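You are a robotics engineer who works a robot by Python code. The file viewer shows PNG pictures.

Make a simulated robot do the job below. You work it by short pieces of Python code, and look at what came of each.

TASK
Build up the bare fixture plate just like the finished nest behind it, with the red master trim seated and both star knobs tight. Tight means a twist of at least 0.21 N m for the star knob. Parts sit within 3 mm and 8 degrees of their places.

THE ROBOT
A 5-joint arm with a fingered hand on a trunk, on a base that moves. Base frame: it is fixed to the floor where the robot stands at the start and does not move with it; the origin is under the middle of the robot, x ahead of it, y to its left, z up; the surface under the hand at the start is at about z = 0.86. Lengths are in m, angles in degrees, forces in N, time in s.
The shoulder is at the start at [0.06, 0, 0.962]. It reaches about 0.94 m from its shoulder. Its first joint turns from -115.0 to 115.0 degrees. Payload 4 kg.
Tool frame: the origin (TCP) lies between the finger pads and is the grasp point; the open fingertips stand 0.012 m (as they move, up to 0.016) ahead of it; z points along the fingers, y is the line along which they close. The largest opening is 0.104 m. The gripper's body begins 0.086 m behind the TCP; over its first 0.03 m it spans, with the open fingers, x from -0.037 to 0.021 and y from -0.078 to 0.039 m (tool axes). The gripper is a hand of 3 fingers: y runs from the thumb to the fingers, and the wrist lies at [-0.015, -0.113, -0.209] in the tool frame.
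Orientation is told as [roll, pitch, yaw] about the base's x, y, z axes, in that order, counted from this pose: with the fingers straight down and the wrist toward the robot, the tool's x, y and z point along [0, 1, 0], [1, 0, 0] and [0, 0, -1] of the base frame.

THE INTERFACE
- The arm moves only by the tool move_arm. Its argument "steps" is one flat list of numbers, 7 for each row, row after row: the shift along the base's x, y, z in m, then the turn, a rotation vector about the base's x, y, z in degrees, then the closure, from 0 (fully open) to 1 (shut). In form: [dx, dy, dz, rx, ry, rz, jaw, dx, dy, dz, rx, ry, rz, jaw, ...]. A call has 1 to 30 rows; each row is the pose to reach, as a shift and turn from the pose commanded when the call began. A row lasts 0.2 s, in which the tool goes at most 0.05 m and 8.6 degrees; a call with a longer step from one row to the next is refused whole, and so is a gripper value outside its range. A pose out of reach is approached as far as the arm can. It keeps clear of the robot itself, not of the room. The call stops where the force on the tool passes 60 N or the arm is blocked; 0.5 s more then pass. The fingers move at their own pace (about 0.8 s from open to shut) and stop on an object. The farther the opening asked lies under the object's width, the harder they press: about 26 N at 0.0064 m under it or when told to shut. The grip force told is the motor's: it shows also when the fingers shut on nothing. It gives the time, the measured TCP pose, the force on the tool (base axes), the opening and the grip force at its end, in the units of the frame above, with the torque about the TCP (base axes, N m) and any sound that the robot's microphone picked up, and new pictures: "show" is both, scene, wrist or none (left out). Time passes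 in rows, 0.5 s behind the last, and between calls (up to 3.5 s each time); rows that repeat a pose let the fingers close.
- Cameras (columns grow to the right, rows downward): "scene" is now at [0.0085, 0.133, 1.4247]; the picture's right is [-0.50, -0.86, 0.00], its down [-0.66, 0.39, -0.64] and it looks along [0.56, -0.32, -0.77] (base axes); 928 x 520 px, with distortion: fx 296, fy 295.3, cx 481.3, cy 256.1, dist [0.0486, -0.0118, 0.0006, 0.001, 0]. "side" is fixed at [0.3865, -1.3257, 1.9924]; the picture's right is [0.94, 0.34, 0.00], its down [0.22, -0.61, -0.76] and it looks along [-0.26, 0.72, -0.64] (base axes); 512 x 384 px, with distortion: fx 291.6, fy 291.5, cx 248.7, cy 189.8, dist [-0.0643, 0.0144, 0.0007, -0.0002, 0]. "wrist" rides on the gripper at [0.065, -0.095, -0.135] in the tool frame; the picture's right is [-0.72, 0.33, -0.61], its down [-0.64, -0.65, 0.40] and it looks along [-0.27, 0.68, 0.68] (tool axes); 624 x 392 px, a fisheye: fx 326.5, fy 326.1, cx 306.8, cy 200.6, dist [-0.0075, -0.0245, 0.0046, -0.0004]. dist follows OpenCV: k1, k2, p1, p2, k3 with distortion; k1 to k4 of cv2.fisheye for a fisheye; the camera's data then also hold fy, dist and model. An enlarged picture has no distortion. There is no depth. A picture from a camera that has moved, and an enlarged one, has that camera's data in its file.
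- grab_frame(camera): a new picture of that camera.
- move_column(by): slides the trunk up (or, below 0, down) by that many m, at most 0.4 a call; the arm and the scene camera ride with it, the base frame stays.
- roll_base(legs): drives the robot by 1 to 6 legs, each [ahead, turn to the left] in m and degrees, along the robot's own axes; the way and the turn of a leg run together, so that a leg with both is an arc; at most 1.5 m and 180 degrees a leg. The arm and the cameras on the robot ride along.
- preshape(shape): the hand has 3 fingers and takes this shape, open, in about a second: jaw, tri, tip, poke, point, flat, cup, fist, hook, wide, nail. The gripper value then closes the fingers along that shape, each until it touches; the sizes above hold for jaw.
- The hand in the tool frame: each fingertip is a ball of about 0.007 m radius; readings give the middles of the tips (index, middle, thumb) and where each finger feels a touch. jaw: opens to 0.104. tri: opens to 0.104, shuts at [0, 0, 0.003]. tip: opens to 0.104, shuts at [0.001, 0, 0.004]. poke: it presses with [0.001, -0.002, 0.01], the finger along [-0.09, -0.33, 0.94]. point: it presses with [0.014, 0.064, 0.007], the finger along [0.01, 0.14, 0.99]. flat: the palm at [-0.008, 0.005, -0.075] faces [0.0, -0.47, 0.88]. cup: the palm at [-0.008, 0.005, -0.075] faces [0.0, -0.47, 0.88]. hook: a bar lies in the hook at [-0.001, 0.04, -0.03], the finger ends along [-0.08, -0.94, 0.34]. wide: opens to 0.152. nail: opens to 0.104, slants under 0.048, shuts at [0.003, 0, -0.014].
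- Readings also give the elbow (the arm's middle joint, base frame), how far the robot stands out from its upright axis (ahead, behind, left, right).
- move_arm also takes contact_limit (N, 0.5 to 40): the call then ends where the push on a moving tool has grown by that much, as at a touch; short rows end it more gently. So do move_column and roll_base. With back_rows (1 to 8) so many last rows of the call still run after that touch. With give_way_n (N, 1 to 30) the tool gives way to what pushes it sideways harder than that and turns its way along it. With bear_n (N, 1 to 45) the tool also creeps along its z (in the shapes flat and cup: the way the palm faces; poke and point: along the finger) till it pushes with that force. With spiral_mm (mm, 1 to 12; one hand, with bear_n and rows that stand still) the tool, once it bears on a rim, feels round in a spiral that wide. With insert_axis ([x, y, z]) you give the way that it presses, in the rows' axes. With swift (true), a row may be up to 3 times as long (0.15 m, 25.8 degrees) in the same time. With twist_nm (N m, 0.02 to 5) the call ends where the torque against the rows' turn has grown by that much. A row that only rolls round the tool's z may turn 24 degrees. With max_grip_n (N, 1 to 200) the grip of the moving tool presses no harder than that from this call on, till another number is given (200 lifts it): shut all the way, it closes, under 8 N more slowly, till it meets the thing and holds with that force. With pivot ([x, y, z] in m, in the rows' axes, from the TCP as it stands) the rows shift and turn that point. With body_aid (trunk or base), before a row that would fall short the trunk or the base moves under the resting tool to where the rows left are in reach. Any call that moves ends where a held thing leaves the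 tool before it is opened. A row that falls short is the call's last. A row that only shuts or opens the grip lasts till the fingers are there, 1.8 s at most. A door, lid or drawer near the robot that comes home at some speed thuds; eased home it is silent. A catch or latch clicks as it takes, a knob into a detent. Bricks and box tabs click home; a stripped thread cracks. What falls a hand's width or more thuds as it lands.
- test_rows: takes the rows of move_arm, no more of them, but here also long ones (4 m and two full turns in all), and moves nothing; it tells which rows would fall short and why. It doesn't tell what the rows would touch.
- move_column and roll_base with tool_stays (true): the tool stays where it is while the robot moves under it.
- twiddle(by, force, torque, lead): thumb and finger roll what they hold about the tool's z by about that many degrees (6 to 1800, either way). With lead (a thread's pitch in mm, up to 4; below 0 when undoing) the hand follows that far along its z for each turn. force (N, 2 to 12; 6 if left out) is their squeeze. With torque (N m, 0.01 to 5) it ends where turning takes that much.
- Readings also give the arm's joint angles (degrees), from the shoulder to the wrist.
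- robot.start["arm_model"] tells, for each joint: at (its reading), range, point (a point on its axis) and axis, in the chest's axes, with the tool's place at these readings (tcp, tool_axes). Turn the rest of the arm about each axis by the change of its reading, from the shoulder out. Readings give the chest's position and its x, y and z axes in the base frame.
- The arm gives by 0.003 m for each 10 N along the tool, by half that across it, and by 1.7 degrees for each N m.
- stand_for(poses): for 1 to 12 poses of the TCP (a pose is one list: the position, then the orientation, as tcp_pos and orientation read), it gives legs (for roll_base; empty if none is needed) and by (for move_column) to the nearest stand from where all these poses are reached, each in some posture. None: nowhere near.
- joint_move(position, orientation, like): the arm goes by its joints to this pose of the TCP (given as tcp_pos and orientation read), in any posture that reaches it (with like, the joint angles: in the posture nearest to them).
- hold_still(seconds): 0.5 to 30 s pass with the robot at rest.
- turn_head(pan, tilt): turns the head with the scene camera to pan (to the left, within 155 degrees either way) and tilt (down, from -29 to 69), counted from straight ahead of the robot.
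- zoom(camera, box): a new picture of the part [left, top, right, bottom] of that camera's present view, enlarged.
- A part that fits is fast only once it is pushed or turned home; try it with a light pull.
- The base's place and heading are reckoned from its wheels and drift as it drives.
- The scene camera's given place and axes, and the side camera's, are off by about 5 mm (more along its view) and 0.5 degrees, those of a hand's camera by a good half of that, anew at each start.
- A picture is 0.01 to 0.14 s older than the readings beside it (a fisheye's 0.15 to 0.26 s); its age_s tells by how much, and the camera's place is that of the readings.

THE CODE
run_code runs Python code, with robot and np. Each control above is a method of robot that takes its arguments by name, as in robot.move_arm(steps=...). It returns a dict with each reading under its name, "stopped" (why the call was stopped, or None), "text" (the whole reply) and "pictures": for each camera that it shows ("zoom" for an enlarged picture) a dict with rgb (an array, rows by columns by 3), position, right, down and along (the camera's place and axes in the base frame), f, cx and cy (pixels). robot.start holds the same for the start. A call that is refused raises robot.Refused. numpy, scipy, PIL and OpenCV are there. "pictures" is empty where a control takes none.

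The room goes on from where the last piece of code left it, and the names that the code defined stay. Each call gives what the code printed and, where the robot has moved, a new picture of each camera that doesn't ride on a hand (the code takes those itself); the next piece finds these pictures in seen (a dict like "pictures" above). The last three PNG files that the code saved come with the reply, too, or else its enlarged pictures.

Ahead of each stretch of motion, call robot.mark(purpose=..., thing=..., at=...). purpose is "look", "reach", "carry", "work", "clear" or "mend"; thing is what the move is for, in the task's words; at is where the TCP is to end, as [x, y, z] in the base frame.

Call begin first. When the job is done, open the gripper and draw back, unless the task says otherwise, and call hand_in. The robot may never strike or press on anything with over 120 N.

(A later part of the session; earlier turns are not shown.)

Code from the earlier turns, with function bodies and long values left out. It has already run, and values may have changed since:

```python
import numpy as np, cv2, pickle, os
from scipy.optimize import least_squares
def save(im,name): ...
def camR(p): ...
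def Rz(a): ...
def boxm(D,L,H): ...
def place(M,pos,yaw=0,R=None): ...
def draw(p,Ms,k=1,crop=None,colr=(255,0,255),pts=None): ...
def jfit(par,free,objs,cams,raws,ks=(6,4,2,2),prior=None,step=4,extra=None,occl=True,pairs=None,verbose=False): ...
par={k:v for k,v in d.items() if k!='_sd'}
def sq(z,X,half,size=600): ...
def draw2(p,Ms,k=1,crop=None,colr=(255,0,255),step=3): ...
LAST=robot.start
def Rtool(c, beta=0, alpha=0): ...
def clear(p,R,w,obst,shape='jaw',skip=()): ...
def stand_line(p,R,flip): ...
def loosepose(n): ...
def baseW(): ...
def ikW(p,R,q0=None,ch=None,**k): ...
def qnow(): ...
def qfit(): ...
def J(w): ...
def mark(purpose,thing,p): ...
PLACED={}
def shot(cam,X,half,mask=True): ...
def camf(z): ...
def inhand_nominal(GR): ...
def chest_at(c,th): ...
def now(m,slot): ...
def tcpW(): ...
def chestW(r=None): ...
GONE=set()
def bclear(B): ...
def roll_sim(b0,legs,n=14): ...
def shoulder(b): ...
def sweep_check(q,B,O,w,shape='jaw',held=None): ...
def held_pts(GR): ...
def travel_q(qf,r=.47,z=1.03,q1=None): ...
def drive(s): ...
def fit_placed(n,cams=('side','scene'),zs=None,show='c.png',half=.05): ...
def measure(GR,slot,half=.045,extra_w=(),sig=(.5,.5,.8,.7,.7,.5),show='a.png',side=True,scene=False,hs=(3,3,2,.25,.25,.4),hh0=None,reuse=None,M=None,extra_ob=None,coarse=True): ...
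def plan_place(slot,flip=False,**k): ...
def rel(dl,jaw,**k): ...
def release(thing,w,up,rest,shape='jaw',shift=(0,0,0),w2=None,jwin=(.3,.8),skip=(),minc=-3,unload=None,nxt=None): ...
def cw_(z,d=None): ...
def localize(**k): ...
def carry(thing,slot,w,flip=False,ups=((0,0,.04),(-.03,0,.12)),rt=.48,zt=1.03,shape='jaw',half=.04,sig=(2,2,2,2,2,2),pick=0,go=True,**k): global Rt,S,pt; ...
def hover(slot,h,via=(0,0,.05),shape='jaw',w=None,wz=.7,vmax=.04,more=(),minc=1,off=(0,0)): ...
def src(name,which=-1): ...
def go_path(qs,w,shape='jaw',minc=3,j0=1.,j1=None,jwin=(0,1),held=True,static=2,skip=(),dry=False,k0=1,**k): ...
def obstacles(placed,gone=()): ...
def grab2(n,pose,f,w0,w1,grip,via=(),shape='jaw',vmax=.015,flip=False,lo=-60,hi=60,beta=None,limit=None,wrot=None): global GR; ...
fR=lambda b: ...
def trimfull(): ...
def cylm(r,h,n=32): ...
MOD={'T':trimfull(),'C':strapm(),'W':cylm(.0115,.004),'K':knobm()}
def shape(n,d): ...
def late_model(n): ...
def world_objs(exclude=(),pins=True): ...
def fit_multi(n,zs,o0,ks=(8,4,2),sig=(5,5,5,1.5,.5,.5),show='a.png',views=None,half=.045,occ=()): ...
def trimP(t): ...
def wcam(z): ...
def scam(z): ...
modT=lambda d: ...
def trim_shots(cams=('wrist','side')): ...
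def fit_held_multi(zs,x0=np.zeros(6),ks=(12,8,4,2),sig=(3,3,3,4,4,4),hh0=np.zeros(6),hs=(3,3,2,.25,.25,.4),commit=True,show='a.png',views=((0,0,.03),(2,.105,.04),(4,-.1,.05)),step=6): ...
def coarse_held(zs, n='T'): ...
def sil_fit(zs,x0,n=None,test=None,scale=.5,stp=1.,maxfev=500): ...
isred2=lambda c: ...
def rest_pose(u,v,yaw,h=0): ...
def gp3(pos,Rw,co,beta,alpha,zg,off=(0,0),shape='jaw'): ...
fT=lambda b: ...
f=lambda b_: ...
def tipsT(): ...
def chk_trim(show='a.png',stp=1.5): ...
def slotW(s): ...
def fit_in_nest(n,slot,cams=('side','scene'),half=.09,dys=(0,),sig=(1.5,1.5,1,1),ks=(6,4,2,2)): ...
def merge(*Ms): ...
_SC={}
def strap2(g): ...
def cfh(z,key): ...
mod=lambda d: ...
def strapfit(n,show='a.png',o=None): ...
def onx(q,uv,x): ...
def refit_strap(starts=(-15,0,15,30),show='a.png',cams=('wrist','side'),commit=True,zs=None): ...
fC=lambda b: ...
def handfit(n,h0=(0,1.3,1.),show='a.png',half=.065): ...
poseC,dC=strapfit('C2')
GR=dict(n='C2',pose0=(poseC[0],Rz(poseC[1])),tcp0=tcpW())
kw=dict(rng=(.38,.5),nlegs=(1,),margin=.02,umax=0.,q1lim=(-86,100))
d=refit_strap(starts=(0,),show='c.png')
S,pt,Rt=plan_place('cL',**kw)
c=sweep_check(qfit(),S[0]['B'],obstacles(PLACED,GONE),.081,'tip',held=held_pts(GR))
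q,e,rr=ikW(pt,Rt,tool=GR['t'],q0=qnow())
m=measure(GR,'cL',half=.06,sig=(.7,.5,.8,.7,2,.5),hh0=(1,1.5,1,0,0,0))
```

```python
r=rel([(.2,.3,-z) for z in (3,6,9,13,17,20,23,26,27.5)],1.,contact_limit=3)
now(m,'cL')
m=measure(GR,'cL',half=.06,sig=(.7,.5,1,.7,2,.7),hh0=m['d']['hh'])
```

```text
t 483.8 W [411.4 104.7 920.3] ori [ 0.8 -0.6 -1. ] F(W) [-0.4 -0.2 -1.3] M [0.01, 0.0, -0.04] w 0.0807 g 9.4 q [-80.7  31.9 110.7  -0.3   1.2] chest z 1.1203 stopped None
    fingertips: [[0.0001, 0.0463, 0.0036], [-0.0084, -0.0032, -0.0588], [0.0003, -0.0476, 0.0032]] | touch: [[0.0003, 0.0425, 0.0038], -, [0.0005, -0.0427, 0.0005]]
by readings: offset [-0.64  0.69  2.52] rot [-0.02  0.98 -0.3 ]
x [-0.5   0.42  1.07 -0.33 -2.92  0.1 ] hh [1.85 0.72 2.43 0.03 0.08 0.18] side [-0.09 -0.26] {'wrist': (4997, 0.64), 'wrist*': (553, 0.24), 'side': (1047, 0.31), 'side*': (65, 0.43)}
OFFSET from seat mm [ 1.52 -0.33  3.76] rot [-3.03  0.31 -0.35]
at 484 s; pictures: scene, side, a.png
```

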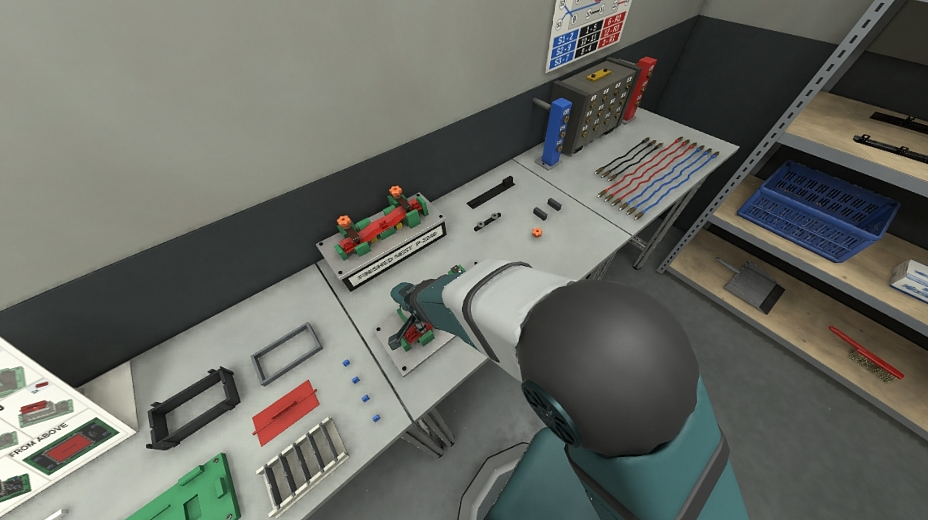

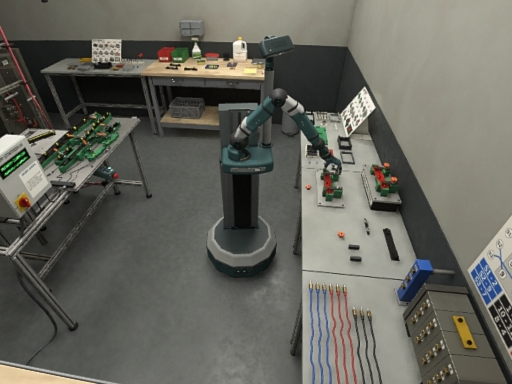

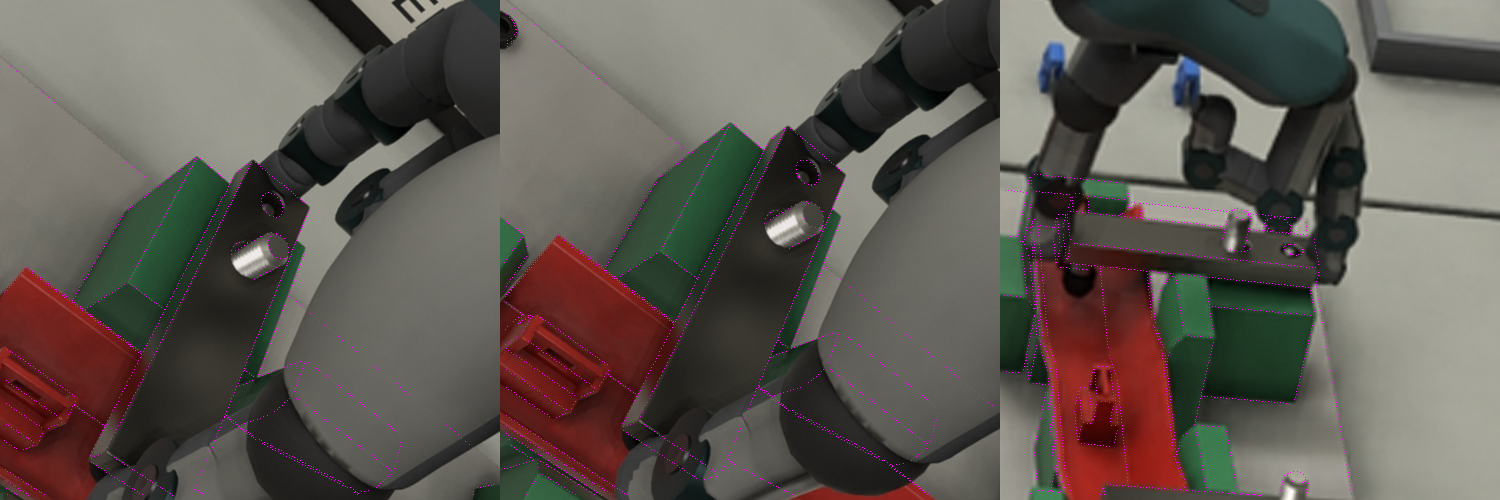

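```python
print(src('shoulder')); print(src('travel_q')); print(src('Rtool')); print(src('solve_beta')); print(src('chest_at')); print(src('bclear'))
def vert_pose(P,sh,alpha=0.):
    """tool straight down over point P (TCP), yaw as the arm needs it from shoulder sh"""
    yaw=np.degrees(np.arctan2(P[1]-sh[1],P[0]-sh[0]))
    for i in range(20):
        R=Rz(yaw)@Rtool(0,0,alpha); W,h=stand_line(np.array(P),R,False); dv=W[:2]-sh[:2]
        yaw+=np.degrees(np.arctan2(dv[1],dv[0])-np.arctan2(h[1],h[0]))
    return np.array(P),R,yaw
TG=dict(W1=[*loosepose('W1')[0][:2],.878],W2=[*loosepose('W2')[0][:2],.878],K1=[*loosepose('K1')[0][:2],.880],K2=[*loosepose('K2')[0][:2],.880],R=[*slotW('kR')[0][:2],.957],L=[*slotW('kL')[0][:2],.941])
b0=baseW(); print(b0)
for legs in ([[.25,20]],[[.26,24]],[[.27,16]],[[.05,-15],[.2,38]],[[.12,-12],[.13,36]]):
    B=roll_sim(b0,np.array(legs,float)); b=B[-1]; sh=shoulder(b); print(legs,b.round(3),'sh',sh.round(3),'clear',bclear(B).min().round(3))
    for k,P in TG.items():
        p,R,y=vert_pose(P,sh); q,e,rr=ikW(p,R,ch=chest_at(b[:2],b[2]),q0=qnow()); print('   ',k,round(y,1),q.round(1),round(e*1e3,1))
```

```text
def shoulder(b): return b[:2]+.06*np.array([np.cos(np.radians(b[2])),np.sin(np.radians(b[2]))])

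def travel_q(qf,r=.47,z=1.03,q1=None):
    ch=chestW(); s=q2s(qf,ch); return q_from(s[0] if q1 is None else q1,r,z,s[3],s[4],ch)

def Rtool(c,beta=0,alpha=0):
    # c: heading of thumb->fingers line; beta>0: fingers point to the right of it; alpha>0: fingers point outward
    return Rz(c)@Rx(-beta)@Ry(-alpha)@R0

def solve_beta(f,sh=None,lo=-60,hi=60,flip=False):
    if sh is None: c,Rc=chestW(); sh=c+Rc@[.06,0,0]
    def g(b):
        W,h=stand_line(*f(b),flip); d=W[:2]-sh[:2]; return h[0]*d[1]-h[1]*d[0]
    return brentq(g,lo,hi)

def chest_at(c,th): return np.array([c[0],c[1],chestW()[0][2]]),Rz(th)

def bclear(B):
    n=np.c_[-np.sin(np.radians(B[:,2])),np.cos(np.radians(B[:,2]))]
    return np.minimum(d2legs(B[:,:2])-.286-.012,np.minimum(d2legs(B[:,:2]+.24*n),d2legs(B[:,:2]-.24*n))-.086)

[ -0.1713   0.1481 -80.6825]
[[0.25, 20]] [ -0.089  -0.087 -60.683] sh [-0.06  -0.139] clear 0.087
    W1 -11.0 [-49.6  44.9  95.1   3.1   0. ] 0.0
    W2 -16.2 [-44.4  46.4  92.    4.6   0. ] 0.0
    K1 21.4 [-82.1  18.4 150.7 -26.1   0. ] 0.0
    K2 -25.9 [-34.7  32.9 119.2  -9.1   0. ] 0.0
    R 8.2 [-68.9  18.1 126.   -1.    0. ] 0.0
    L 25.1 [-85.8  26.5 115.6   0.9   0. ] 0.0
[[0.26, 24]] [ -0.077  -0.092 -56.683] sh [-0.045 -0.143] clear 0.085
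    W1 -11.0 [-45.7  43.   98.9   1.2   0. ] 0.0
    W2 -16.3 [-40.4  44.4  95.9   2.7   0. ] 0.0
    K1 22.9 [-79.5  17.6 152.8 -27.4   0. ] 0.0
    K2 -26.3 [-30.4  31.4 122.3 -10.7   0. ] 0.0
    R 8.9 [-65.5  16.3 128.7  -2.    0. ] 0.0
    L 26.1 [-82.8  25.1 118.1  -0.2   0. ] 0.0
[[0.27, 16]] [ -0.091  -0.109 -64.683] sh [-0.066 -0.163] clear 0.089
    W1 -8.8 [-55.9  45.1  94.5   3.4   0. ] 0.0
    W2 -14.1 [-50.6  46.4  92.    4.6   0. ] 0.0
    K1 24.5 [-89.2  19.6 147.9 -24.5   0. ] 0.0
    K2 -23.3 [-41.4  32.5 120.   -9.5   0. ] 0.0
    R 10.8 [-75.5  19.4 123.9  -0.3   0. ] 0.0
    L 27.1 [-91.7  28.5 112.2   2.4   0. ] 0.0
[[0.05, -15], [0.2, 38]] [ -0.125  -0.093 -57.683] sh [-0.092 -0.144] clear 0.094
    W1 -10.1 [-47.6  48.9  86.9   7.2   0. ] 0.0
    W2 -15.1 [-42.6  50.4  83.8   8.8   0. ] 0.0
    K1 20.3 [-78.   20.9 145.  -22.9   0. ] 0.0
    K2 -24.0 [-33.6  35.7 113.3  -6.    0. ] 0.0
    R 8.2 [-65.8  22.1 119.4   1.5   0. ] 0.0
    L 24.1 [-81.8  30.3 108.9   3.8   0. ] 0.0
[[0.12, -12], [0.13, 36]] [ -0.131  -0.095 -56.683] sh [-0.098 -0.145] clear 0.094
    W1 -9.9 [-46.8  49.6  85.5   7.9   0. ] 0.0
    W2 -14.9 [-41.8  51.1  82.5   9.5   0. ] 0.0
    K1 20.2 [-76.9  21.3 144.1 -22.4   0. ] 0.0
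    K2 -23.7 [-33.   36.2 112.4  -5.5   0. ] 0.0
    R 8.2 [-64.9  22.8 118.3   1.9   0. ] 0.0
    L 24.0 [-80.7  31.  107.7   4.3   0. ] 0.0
at 484 s; pictures: none, as the robot has not moved
```

```python
def res_(x):
    B=roll_sim(b0,np.array([[x[0],x[1]],[x[2],x[3]]])); b=B[-1]; sh=shoulder(b)
    return np.r_[(sh-[-.122,-.14])*1e3,(b[2]+57)*2,x[1]*.02,(x[2]-.09)*20]
so=least_squares(res_,[.14,-15,.11,38]); legs=so.x.reshape(2,2); B=roll_sim(b0,legs); print(legs,B[-1],shoulder(B[-1]),bclear(B).min())
s=dict(legs=legs,B=B,b=B[-1]); b=B[-1]
pg,Rg,y=vert_pose(TG['W1'],shoulder(b)); qf=ikW(pg,Rg,ch=chest_at(b[:2],b[2]),q0=qnow())[0]; qt=travel_q(qf,r=.52,z=1.04); print(qf,qt)
r=rel([(-.6,0,-1.5),(-1,0,-2.6)],1.,contact_limit=2.5); now(m,'cL')
PLACED['C2']='cL'
c=sweep_check(qt,s['B'],obstacles(PLACED),.104,'tip'); assert c[0]>30
```

```text
[[  0.1541 -19.1316]
 [  0.0882  42.8127]] [ -0.1547  -0.0897 -57.0015] [-0.122 -0.14 ] 0.09386239064890592
[-47.0292  53.0921  78.4219  11.4924   0.0013] [-47.0292  12.1133 117.0565  13.8366   0.0013]
t 484.5 W [409.4 103.2 918.3] ori [ 0.7 -0.6 -1. ] F(W) [ 1.   0.9 -0.7] M [0.0, 0.0, -0.05] w 0.0807 g 9.8 q [-80.7  32.  111.   -0.6   1.2] chest z 1.1203 stopped None
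    fingertips: [[0.0001, 0.0463, 0.0036], [-0.0084, -0.0032, -0.0588], [0.0003, -0.0476, 0.0032]] | touch: [[-0.0005, 0.0422, 0.0028], -, [0.0007, -0.043, 0.0013]]
by readings: offset [-0.55 -1.8   1.81] rot [-3.09  0.26 -0.4 ]
sweep clearance (np.float64(143.7), 'G3') tcp u 0.14..0.39 v -0.47..-0.21 z 1.040
at 484 s; pictures: scene, side
```

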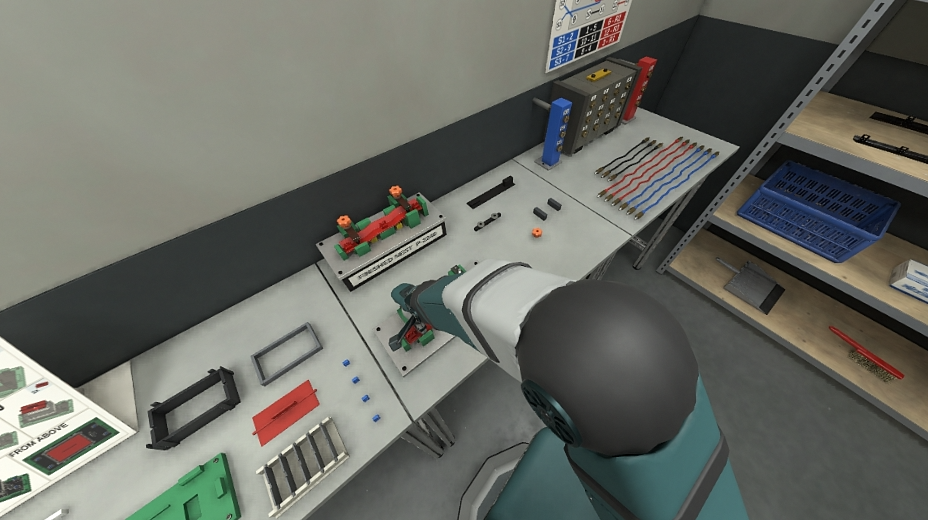

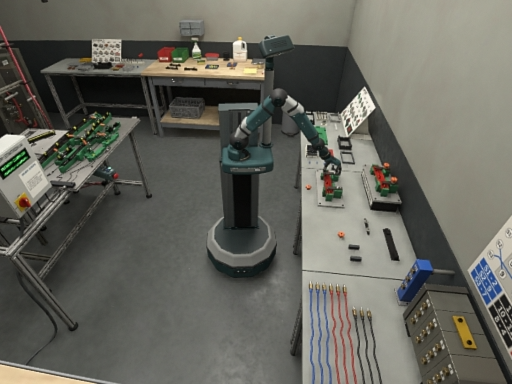

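```python
r=release('strap clamp',.094,(0,0,.07),[qt],shape='tip',w2=.04,jwin=(.45,1),skip=('C2',),minc=12)
fit_placed('C2',half=.07); fit_placed('C1',half=.07,show='a.png'); fit_placed('T',half=.14,show='b.png')
```

```text
rows 12 min clearance (np.float64(23.1), 'R2', 0)  q end [-47.   12.1 117.1  13.8   0. ]
t 488.4 W [ 281.7 -183.9 1041.7] ori [  0.4   0.  -33.8] F(W) [-0.1  0.2  0. ] M [-0.01, 0.01, -0.01] w 0.0437 g 4.6 q [-47.4  11.7 117.2  14.2   0.6] chest z 1.1203 stopped None
    fingertips: [[-0.0005, 0.0275, 0.0029], [-0.0093, -0.004, -0.0472], [0.0001, -0.029, 0.0039]]
C2 in cL du,dv,dyaw,dz [-1.28  0.02 -0.14  0.65] sd [0.11 0.04 0.05 0.18] {'side': (57, 0.16), 'scene': (217, 0.25)}
C1 in cR du,dv,dyaw,dz [ 0.34  0.2   1.25 -0.13] sd [0.07 0.04 0.05 0.08] {'side': (91, 0.16), 'scene': (214, 0.26)}
T in T du,dv,dyaw,dz [ 0.08  0.08 -0.58  1.78] sd [0.07 0.04 0.01 0.14] {'side': (107, 0.59), 'scene': (825, 0.22)}
at 488 s; pictures: scene, side, c.png, a.png, b.png
```

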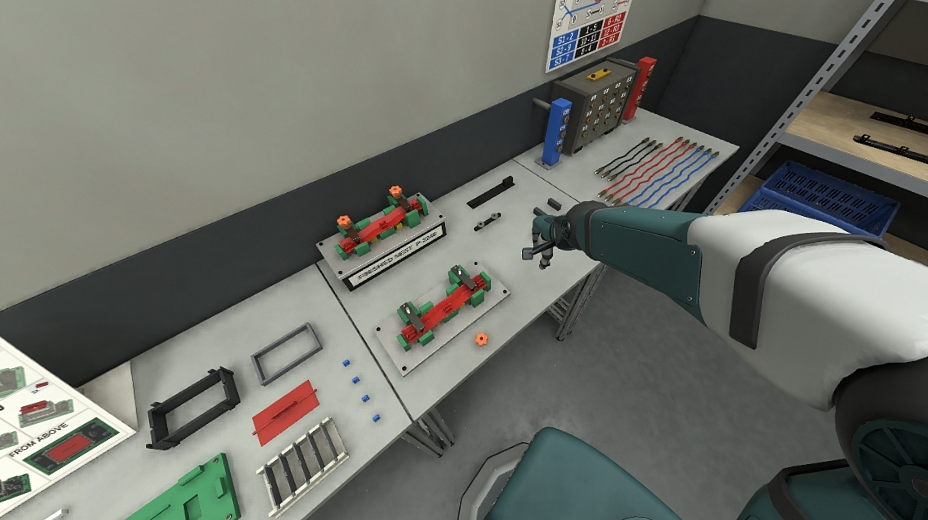

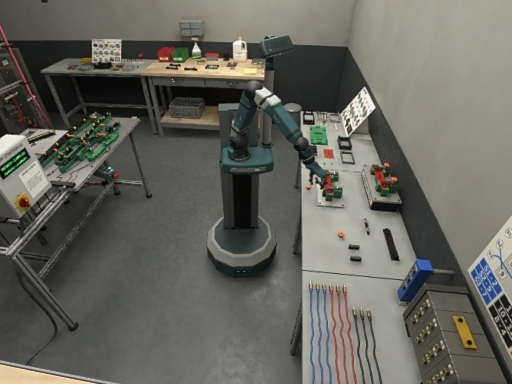

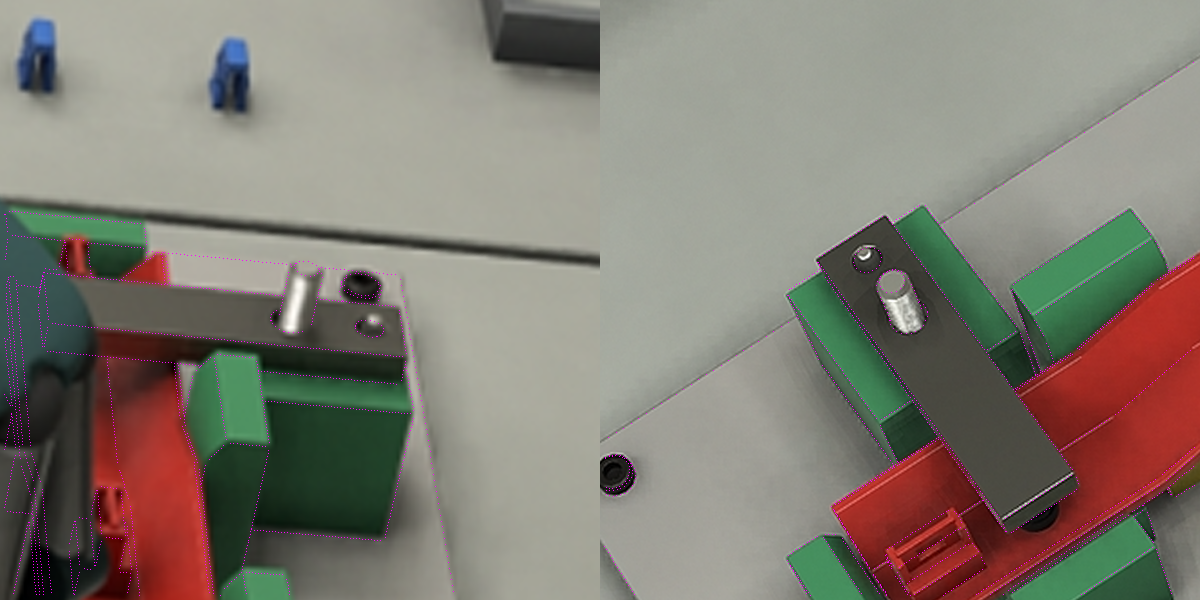

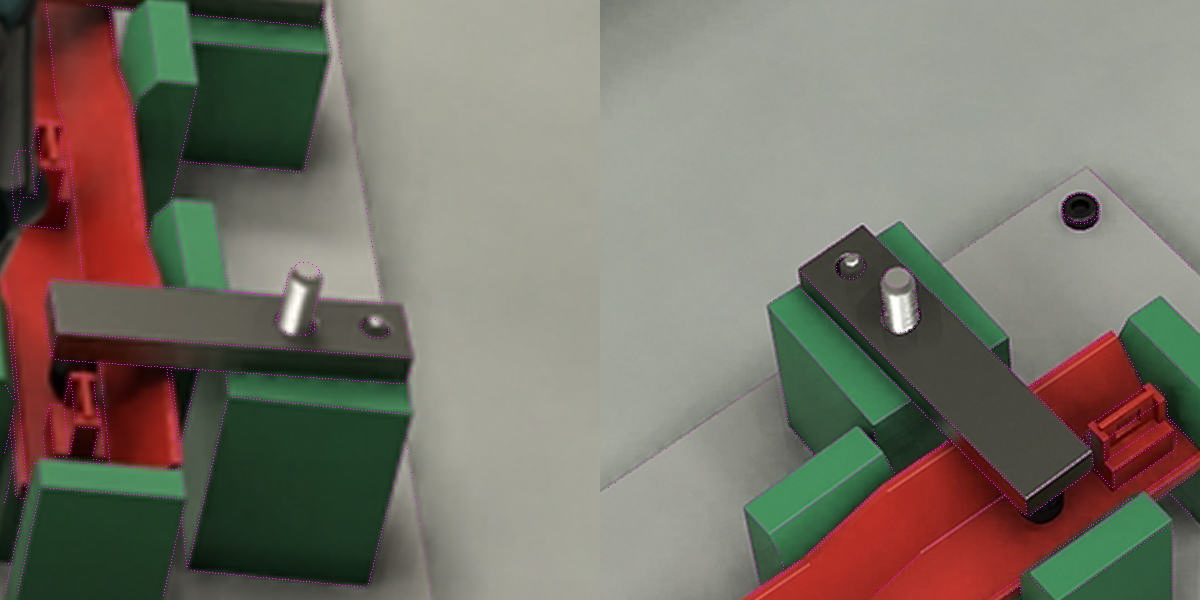

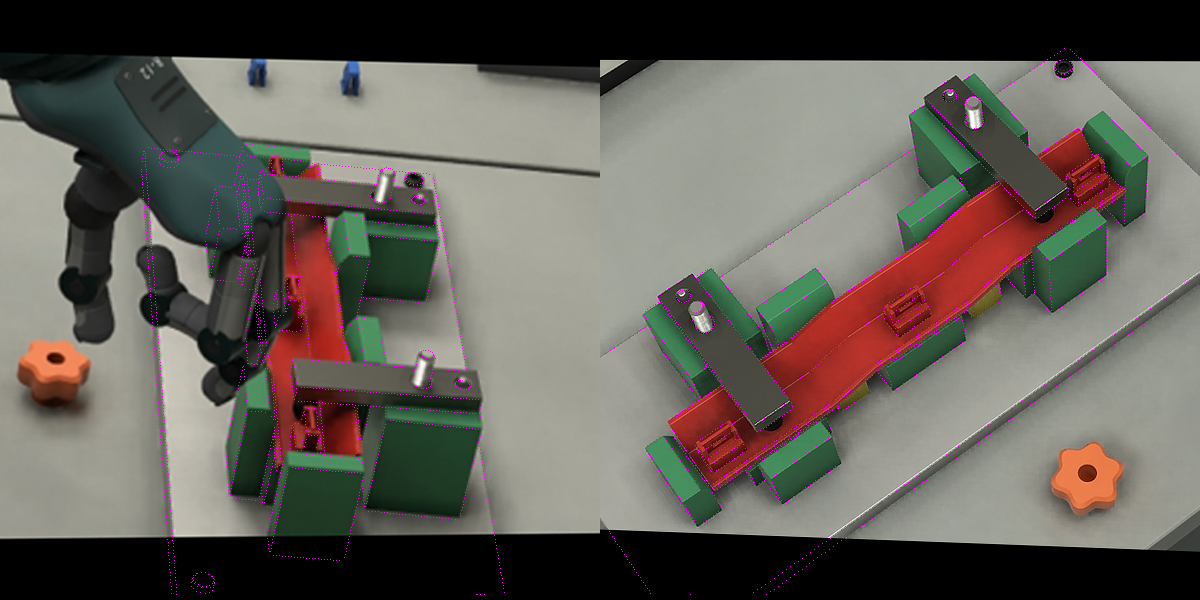

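```python
mark('reach','washer',pg)
r=drive(s); localize()
c,Rc=chestW(); sh=c+Rc@[.06,0,0]; print(sh)
for k,P in TG.items():
    p,R,y=vert_pose(P,sh); q,e,rr=ikW(p,R,q0=qnow()); print('   ',k,round(y,1),q.round(1),round(e*1e3,1))
X=(loosepose('W1')[0]+loosepose('W2')[0])/2
zs=[shot(c,X,.07) for c in ('side','scene','wrist')]
Ms=[place(shape(n,par),*loosepose(n)) for n in ('W1','W2')]
save(np.hstack([draw2(sq(cw_(z),X,.06,600),Ms) for z in zs if z is not None]),'a.png'); print(loosepose('W1'),MOD['W'][0].min(0),MOD['W'][0].max(0))
```

```text
t 491.8 stopped None planned [ -0.155  -0.09  -57.001] odo [ -0.156  -0.086 -57.319]
base [ -0.156  -0.088 -57.562] odometry error [ 0.4  -2.09 -0.24] chamfer 0.61 n 3209 med 0.34
[-0.1238 -0.139   1.1199]
    W1 -10.0 [-47.8  53.3  77.8  11.8   0. ] 0.0
    W2 -14.8 [-43.   55.1  74.4  13.5   0. ] 0.0
    K1 18.2 [-76.   23.  140.1 -20.1   0. ] 0.0
    K2 -23.2 [-34.6  38.9 106.6  -2.5   0. ] 0.0
    R 7.2 [-65.1  25.8 113.1   4.1   0. ] 0.0
    L 22.5 [-80.3  33.6 102.9   6.5   0. ] 0.0
(array([ 0.5676, -0.246 ,  0.8725]), np.float64(0.0)) [-0.0115 -0.0115  0.    ] [0.0115 0.0115 0.004 ]
at 492 s; pictures: scene, side, b.png, a.png
```

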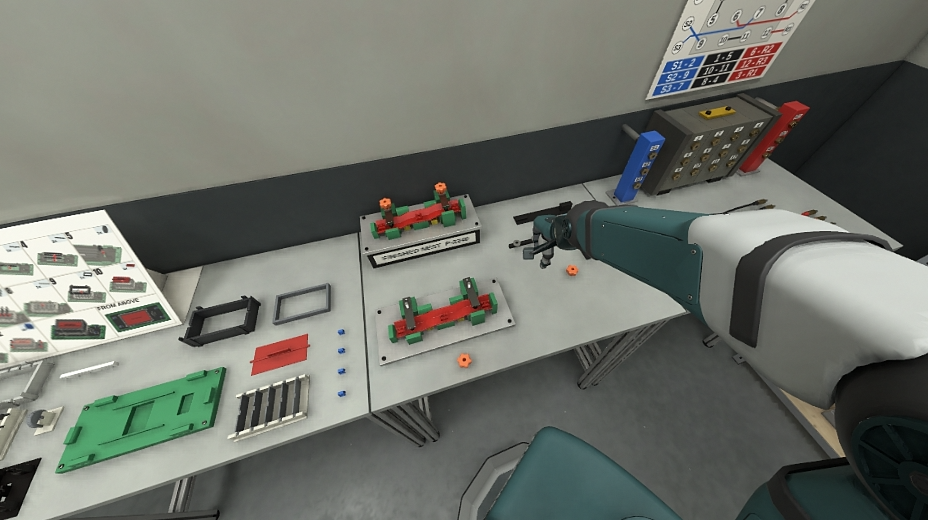

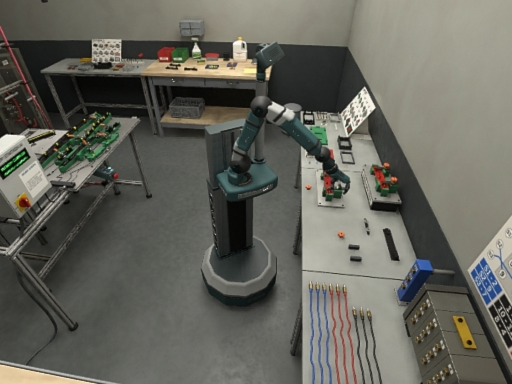

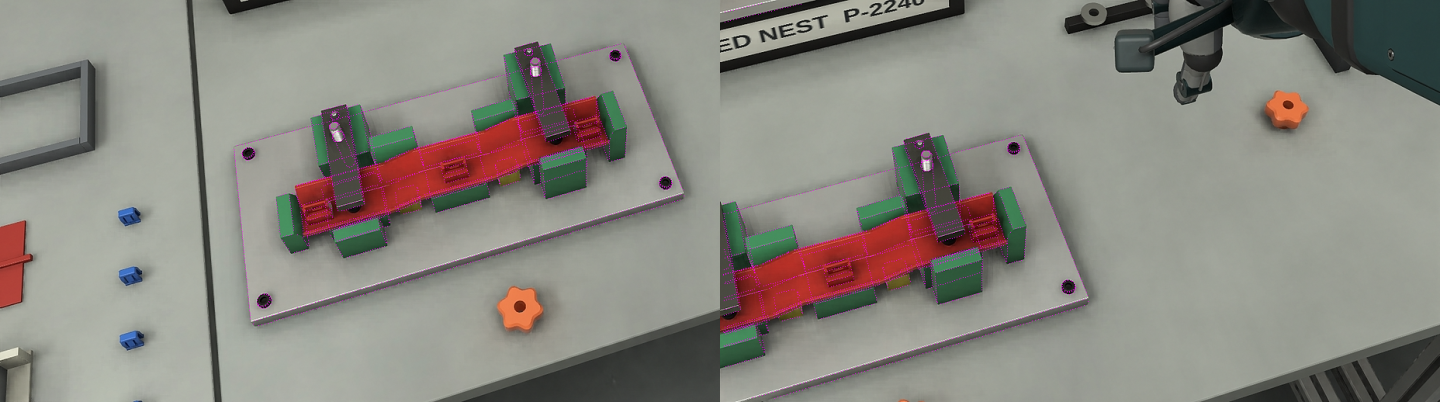

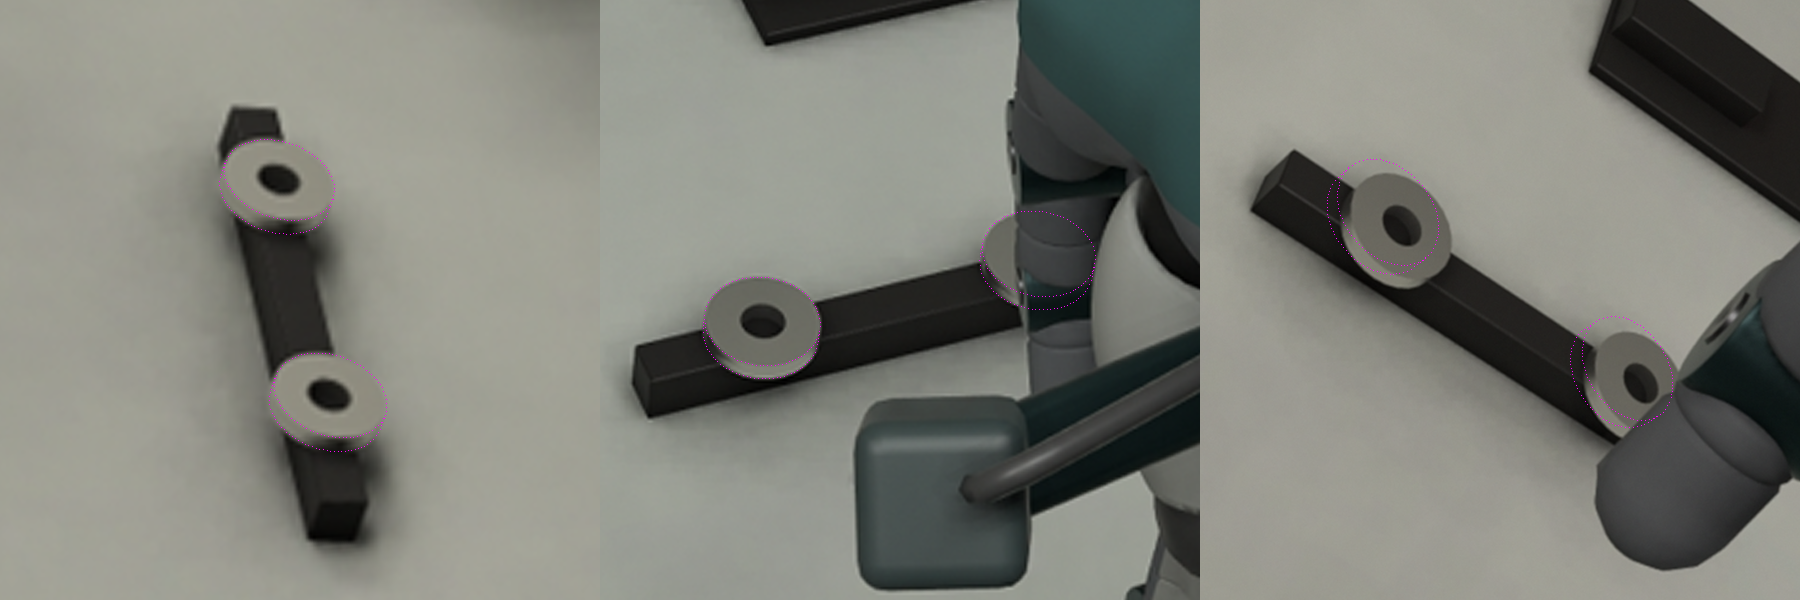

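```python
def washer2(g):
    R_,t,r_=np.array(g)/1e3; a=cylm(R_,t,32); b=cylm(r_,.00003,24)
    V,F=merge(a,(b[0]+[0,0,t+.00002],b[1])); return V,_SC.setdefault('FW',F)
g0=np.array([11.5,4.,4.3]); d={**par,'g':g0.copy(),'o1':np.r_[par['W1'][:2],0.],'o2':np.r_[par['W2'][:2],0.],'ss':np.zeros(3)}
mk=lambda k:(lambda d:place(washer2(d['g']),[d[k][0]/1e3,d[k][1]/1e3,.8725+d['o1'][2]/1e3]))
cs=[camf(zs[0]),(lambda q:lambda d:{**q,'position':q['position']+d['ss']/1e3})(cw_(zs[1]))]
d,info=jfit(d,['g','o1','o2','ss'],{'a':(mk('o1'),None),'b':(mk('o2'),None)},cs,zs[:2],ks=(4,3,2),prior=lambda d:np.r_[(d['g']-g0)*.5,d['ss']*2,d['o1'][2]*.5,d['o2'][2]])
print(d['g'].round(2),d['o1'].round(2),d['o2'].round(2),d['ss'].round(2),info)
gW=d['g'].copy(); MOD['W']=washer2(gW); zW=.8725+d['o1'][2]/1e3
par['W1'][:2]=d['o1'][:2]; par['W2'][:2]=d['o2'][:2]
def shW():
    c,Rc=chestW(); return c+Rc@[.06,0,0]
pg,Rg,y=vert_pose([*loosepose('W1')[0][:2],zW+.002+.0035],shW())
qh=ikW(pg+[0,0,.02],Rg,q0=qnow())[0]; qa=ikW(pg+[-.01,0,.07],Rg,q0=qnow())[0]
print(clear(pg,Rg,.036,obstacles(PLACED,GONE|{'W1'}),'tip'))
r=go_path([qa,qh],.04,'tip',j0=J(.04),held=False)
```

```text
[11.48  3.83  4.35] [ 567.56 -245.98    0.19] [ 566.71 -305.97   -0.  ] [0.08 0.02 0.03] {(0, 'a'): (68, 0.13), (0, 'b'): (68, 0.11), (1, 'a'): (72, 0.08)}
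[(np.float64(6.3), 'table'), (np.float64(12.7), 'bar'), (np.float64(30.9), 'W2'), (np.float64(52.1), 'stands')]
rows 8 min clearance (np.float64(16.4), 'W1', 7)  q end [-47.8  51.2  78.1  13.7   0. ]
t 494.1 W [ 566.1 -247.1  897.1] ori [ -0.  -0. -10.] F(W) [-0.1  0.4 -0.3] M [0.0, 0.0, 0.01] w 0.04 g 0.1 q [-47.7  50.9  79.   13.1  -0.2] chest z 1.1199 stopped None
    mean force: [0.53, -0.18, 0.05] | fingertips: [[0.0, 0.0266, 0.004], [-0.0093, -0.004, -0.0472], [-0.0001, -0.0281, 0.0032]]
at 494 s; pictures: scene, side
```

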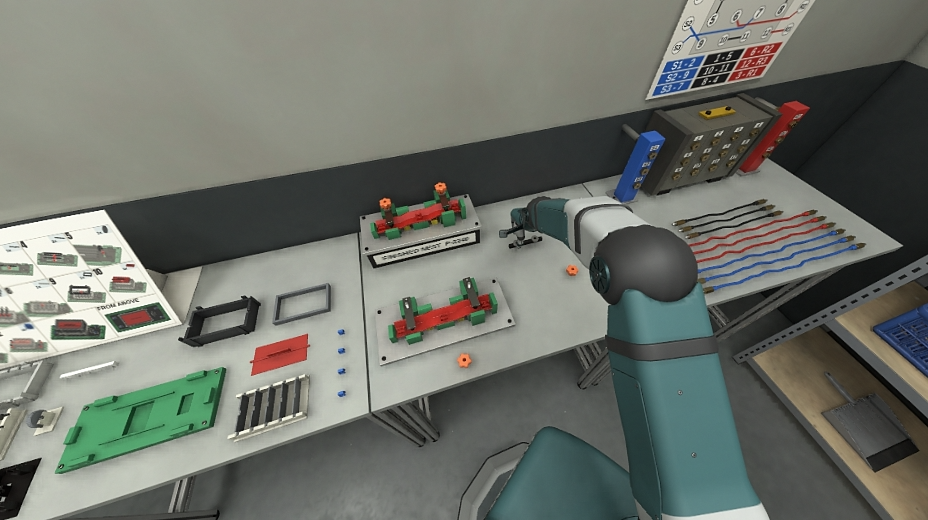

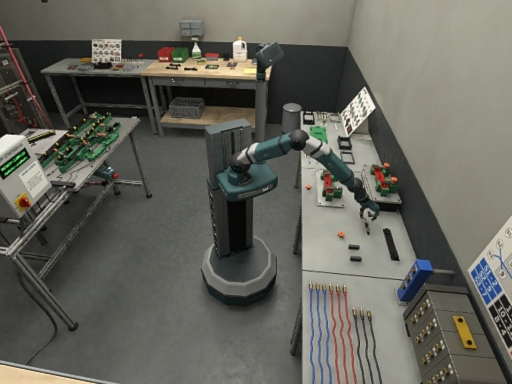

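```python
barm=lambda b:place(boxm(b[3]/1e3,b[4]/1e3,zW-.8609),[b[0]/1e3,b[1]/1e3,.8609],b[2])
b0_=np.array([567.1,-276,-.7,10,105.])
WM=lambda n:place(MOD['W'],[*loosepose(n)[0][:2],zW])
d,info=jfit({**par,'b':b0_.copy()},['b'],{'bar':(lambda d:barm(d['b']),None),'a':(lambda d:WM('W1'),'occ'),'b':(lambda d:WM('W2'),'occ')},[camf(z) for z in zs[:2]],zs[:2],ks=(16,8,4,2),prior=lambda d:(d['b']-b0_)*.1)
BAR=d['b']; print(BAR.round(2),info)
def washfit(n,h0=(0,1.3,1.),show='a.png',half=.03,free=False):
    X=np.r_[loosepose(n)[0][:2],zW+.002]; Xb=np.array([BAR[0]/1e3,BAR[1]/1e3,zW-.004])
    z=[shot('wrist',X,half),shot('wrist',Xb,.06)]; best=None
    ob={'bar':(lambda d:barm(BAR),None)}
    for k in ('W1','W2'):
        if k not in GONE and k not in PLACED: ob[k]=((lambda k:lambda d:(WM(k)[0]+(np.r_[d['w'],0]/1e3 if k==n else 0),WM(k)[1]))(k),None)
    rr=cw_(z[0])['position']-X; rr/=np.linalg.norm(rr); z[1]['ks']=.7
    for s in (-3,0,3):
        d,info=jfit({**par,'hw':np.array(h0)+rr*s,'w':np.zeros(2)},['hw','w'],ob,[cfh(q,'hw') for q in z],z,ks=(26,14,8,4,2),prior=lambda d:np.r_[(d['hw']-h0)*.2,d['w']*(1 if free else 20)])
        sc=sum(k/(e+.15) for k,e in info.values()); print(s,d['hw'].round(2),d['w'].round(2),list(info.values()))
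        if best is None or sc>best[0]: best=(sc,d)
    d=best[1]; pos=np.r_[X[:2]+d['w']/1e3,zW]-d['hw']/1e3; p,R=tcpW(); T=np.array(LAST['fingertips'])[[0,2]]; yaw=np.degrees(np.arctan2(R[1,1],R[0,1]))
    print('tips (hand yaw frame)',((p+T@R.T-pos)@Rz(yaw)*1e3).round(1),'tcp (W)',((p-pos)*1e3).round(1))
    zo=shot('side',X,.06); tb=[place(cylm(.007,.00001),p+d['hw']/1e3+R@t,R=np.linalg.inv(camR(sq(cw_(zo),X,.04,10)))) for t in T]
    Ms=[o[0](d) for o in ob.values()]
    save(np.hstack([draw2(sq(cfh(z[0],'hw')(d),X,half,700),Ms),draw(sq(cw_(zo),X,.04,700),Ms+tb)]),show); return pos,d
posW,dW=washfit('W1')
```

```text
[ 566.87 -276.03   -0.65    9.66  110.02] {(0, 'bar'): (47, 0.13), (1, 'bar'): (44, 0.1)}
-3 [1.26 1.63 0.07] [-0.17  0.04] [(138, 0.33), (174, 0.67), (79, 0.16), (102, 0.28)]
0 [1.26 1.63 0.07] [-0.17  0.04] [(138, 0.33), (174, 0.67), (79, 0.16), (102, 0.28)]
3 [1.26 1.63 0.07] [-0.17  0.04] [(138, 0.33), (174, 0.67), (79, 0.16), (102, 0.28)]
tips (hand yaw frame) [[ 26.5   0.4  20.5]
 [-28.2   0.3  21.3]] tcp (W) [-0.1  0.4 24.5]
at 494 s; pictures: a.png
```

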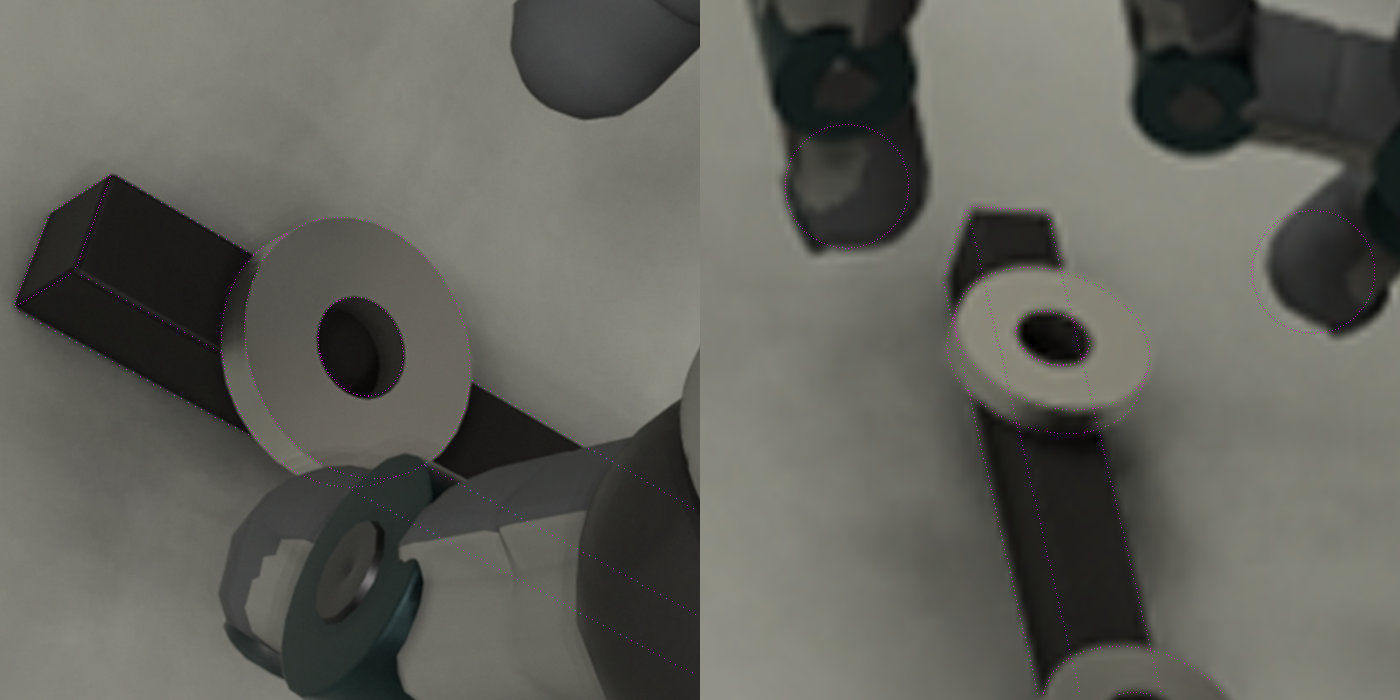

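```python
r=rel([(0,-.1,-4,J(.04)),(0,-.3,-11,J(.038)),(0,-.4,-16,J(.035)),(0,-.4,-18.8,J(.034)),(0,-.4,-18.8,J(.034))],J(.034))
posW,dW=washfit('W1',h0=dW['hw'])
```

```text
t 495.3 W [ 566.2 -247.4  881.3] ori [-0.1 -0.1 -9.9] F(W) [-0.1 -0.7 -0.2] M [-0.02, 0.02, -0.08] w 0.0338 g 0.2 q [-47.8  52.7  78.7  11.6  -0.1] chest z 1.1199 stopped None
    fingertips: [[0.001, 0.0245, 0.0042], [-0.0089, -0.0038, -0.0478], [-0.0002, -0.0247, 0.0032]]
-3 [ 1.65  2.62 -0.37] [-0.13  0.01] [(131, 0.19), (160, 0.67), (72, 0.2), (92, 0.3)]
0 [ 1.65  2.62 -0.37] [-0.13  0.01] [(131, 0.19), (160, 0.67), (72, 0.2), (92, 0.3)]
3 [ 1.65  2.62 -0.37] [-0.13  0.01] [(131, 0.19), (160, 0.67), (72, 0.2), (92, 0.3)]
tips (hand yaw frame) [[ 24.7   2.2   4.1]
 [-24.5   1.    5. ]] tcp (W) [0.4 1.2 8.2]
at 495 s; pictures: scene, side, a.png
```

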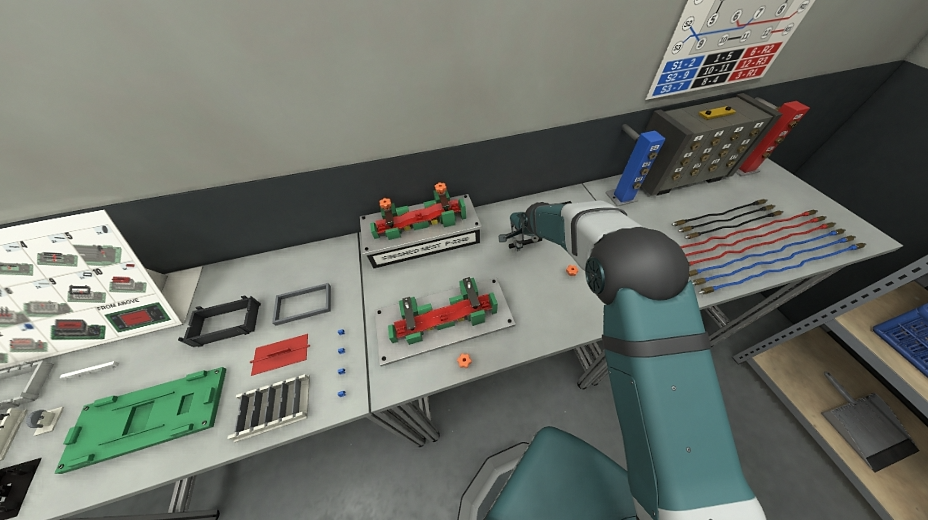

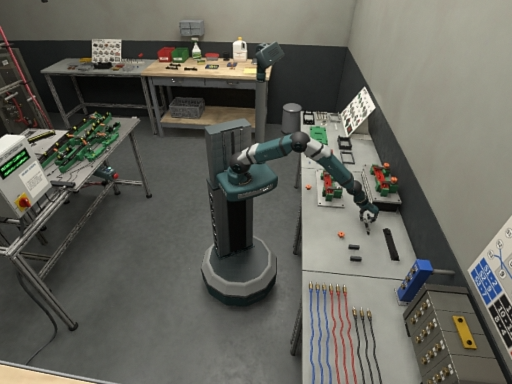

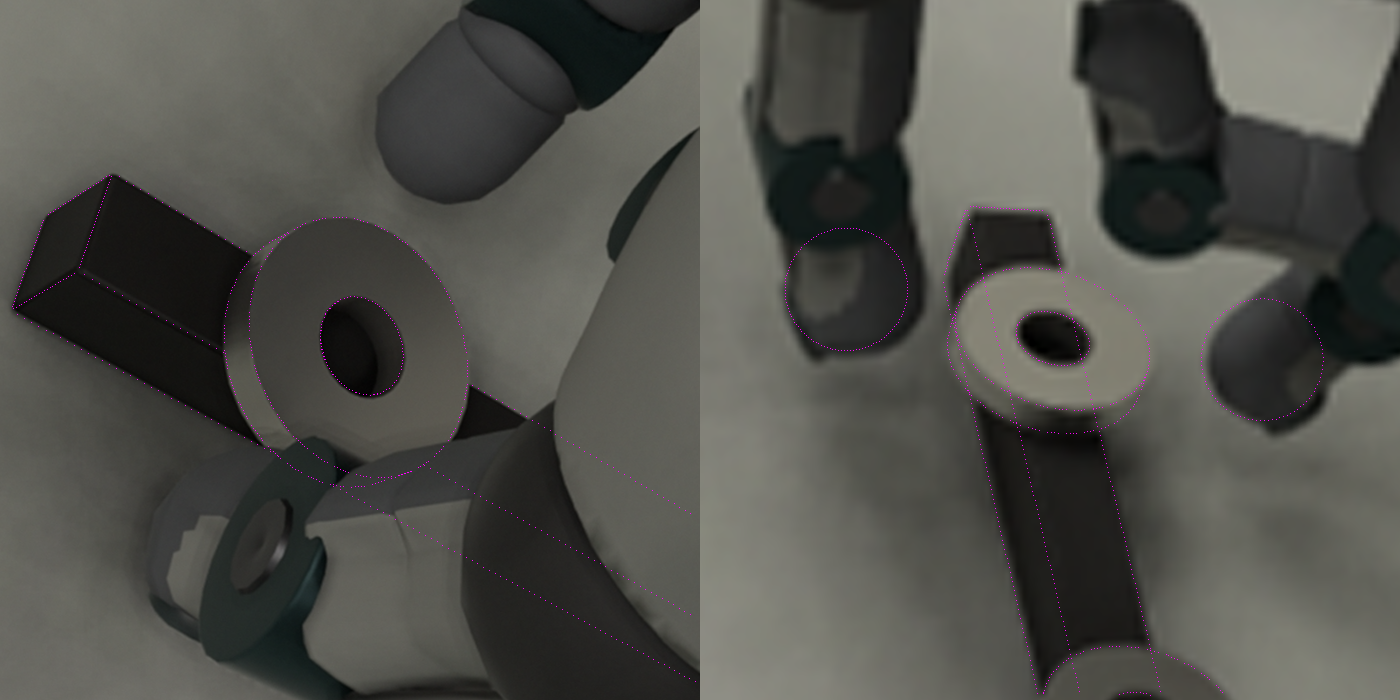

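```python
r=rel([(-.3,-1.1,-2.0,J(.034)),(-.5,-1.5,-3.1,J(.031)),(-.5,-1.5,-3.1,J(.031)),(-.5,-1.5,-3.1,1.),(-.5,-1.5,-3.1,1.)],1.,max_grip_n=6)
posW,dW=washfit('W1',h0=dW['hw'],free=True)
```

```text
t 497.3 W [ 567.2 -249.   875.7] ori [ -0.2   0.  -10. ] F(W) [ 1.2 -0.8  0.4] M [0.01, 0.0, -0.01] w 0.02 g 5.9 q [-47.6  53.1  78.6  11.3  -0.3] chest z 1.1199 stopped None
    mean force: [0.06, -0.1, 0.11] | fingertips: [[0.0004, 0.0163, 0.0043], [-0.0093, -0.0043, -0.0507], [0.0, -0.0157, 0.0026]] | touch: [[0.0012, 0.0112, 0.0038], -, [-0.0009, -0.0099, 0.0031]]
-3 [0.29 2.22 1.84] [ 2.63 -0.87] [(125, 0.2), (125, 0.47), (67, 0.28), (72, 0.34)]
0 [0.29 2.22 1.84] [ 2.63 -0.87] [(125, 0.2), (125, 0.47), (67, 0.28), (72, 0.34)]
3 [0.32 2.2  1.79] [ 2.62 -0.87] [(125, 0.21), (127, 0.49), (67, 0.28), (73, 0.33)]
tips (hand yaw frame) [[ 13.6  -0.    0.5]
 [-18.4  -0.4   2.2]] tcp (W) [-2.7  0.1  4.8]
at 497 s; pictures: scene, side, a.png
```

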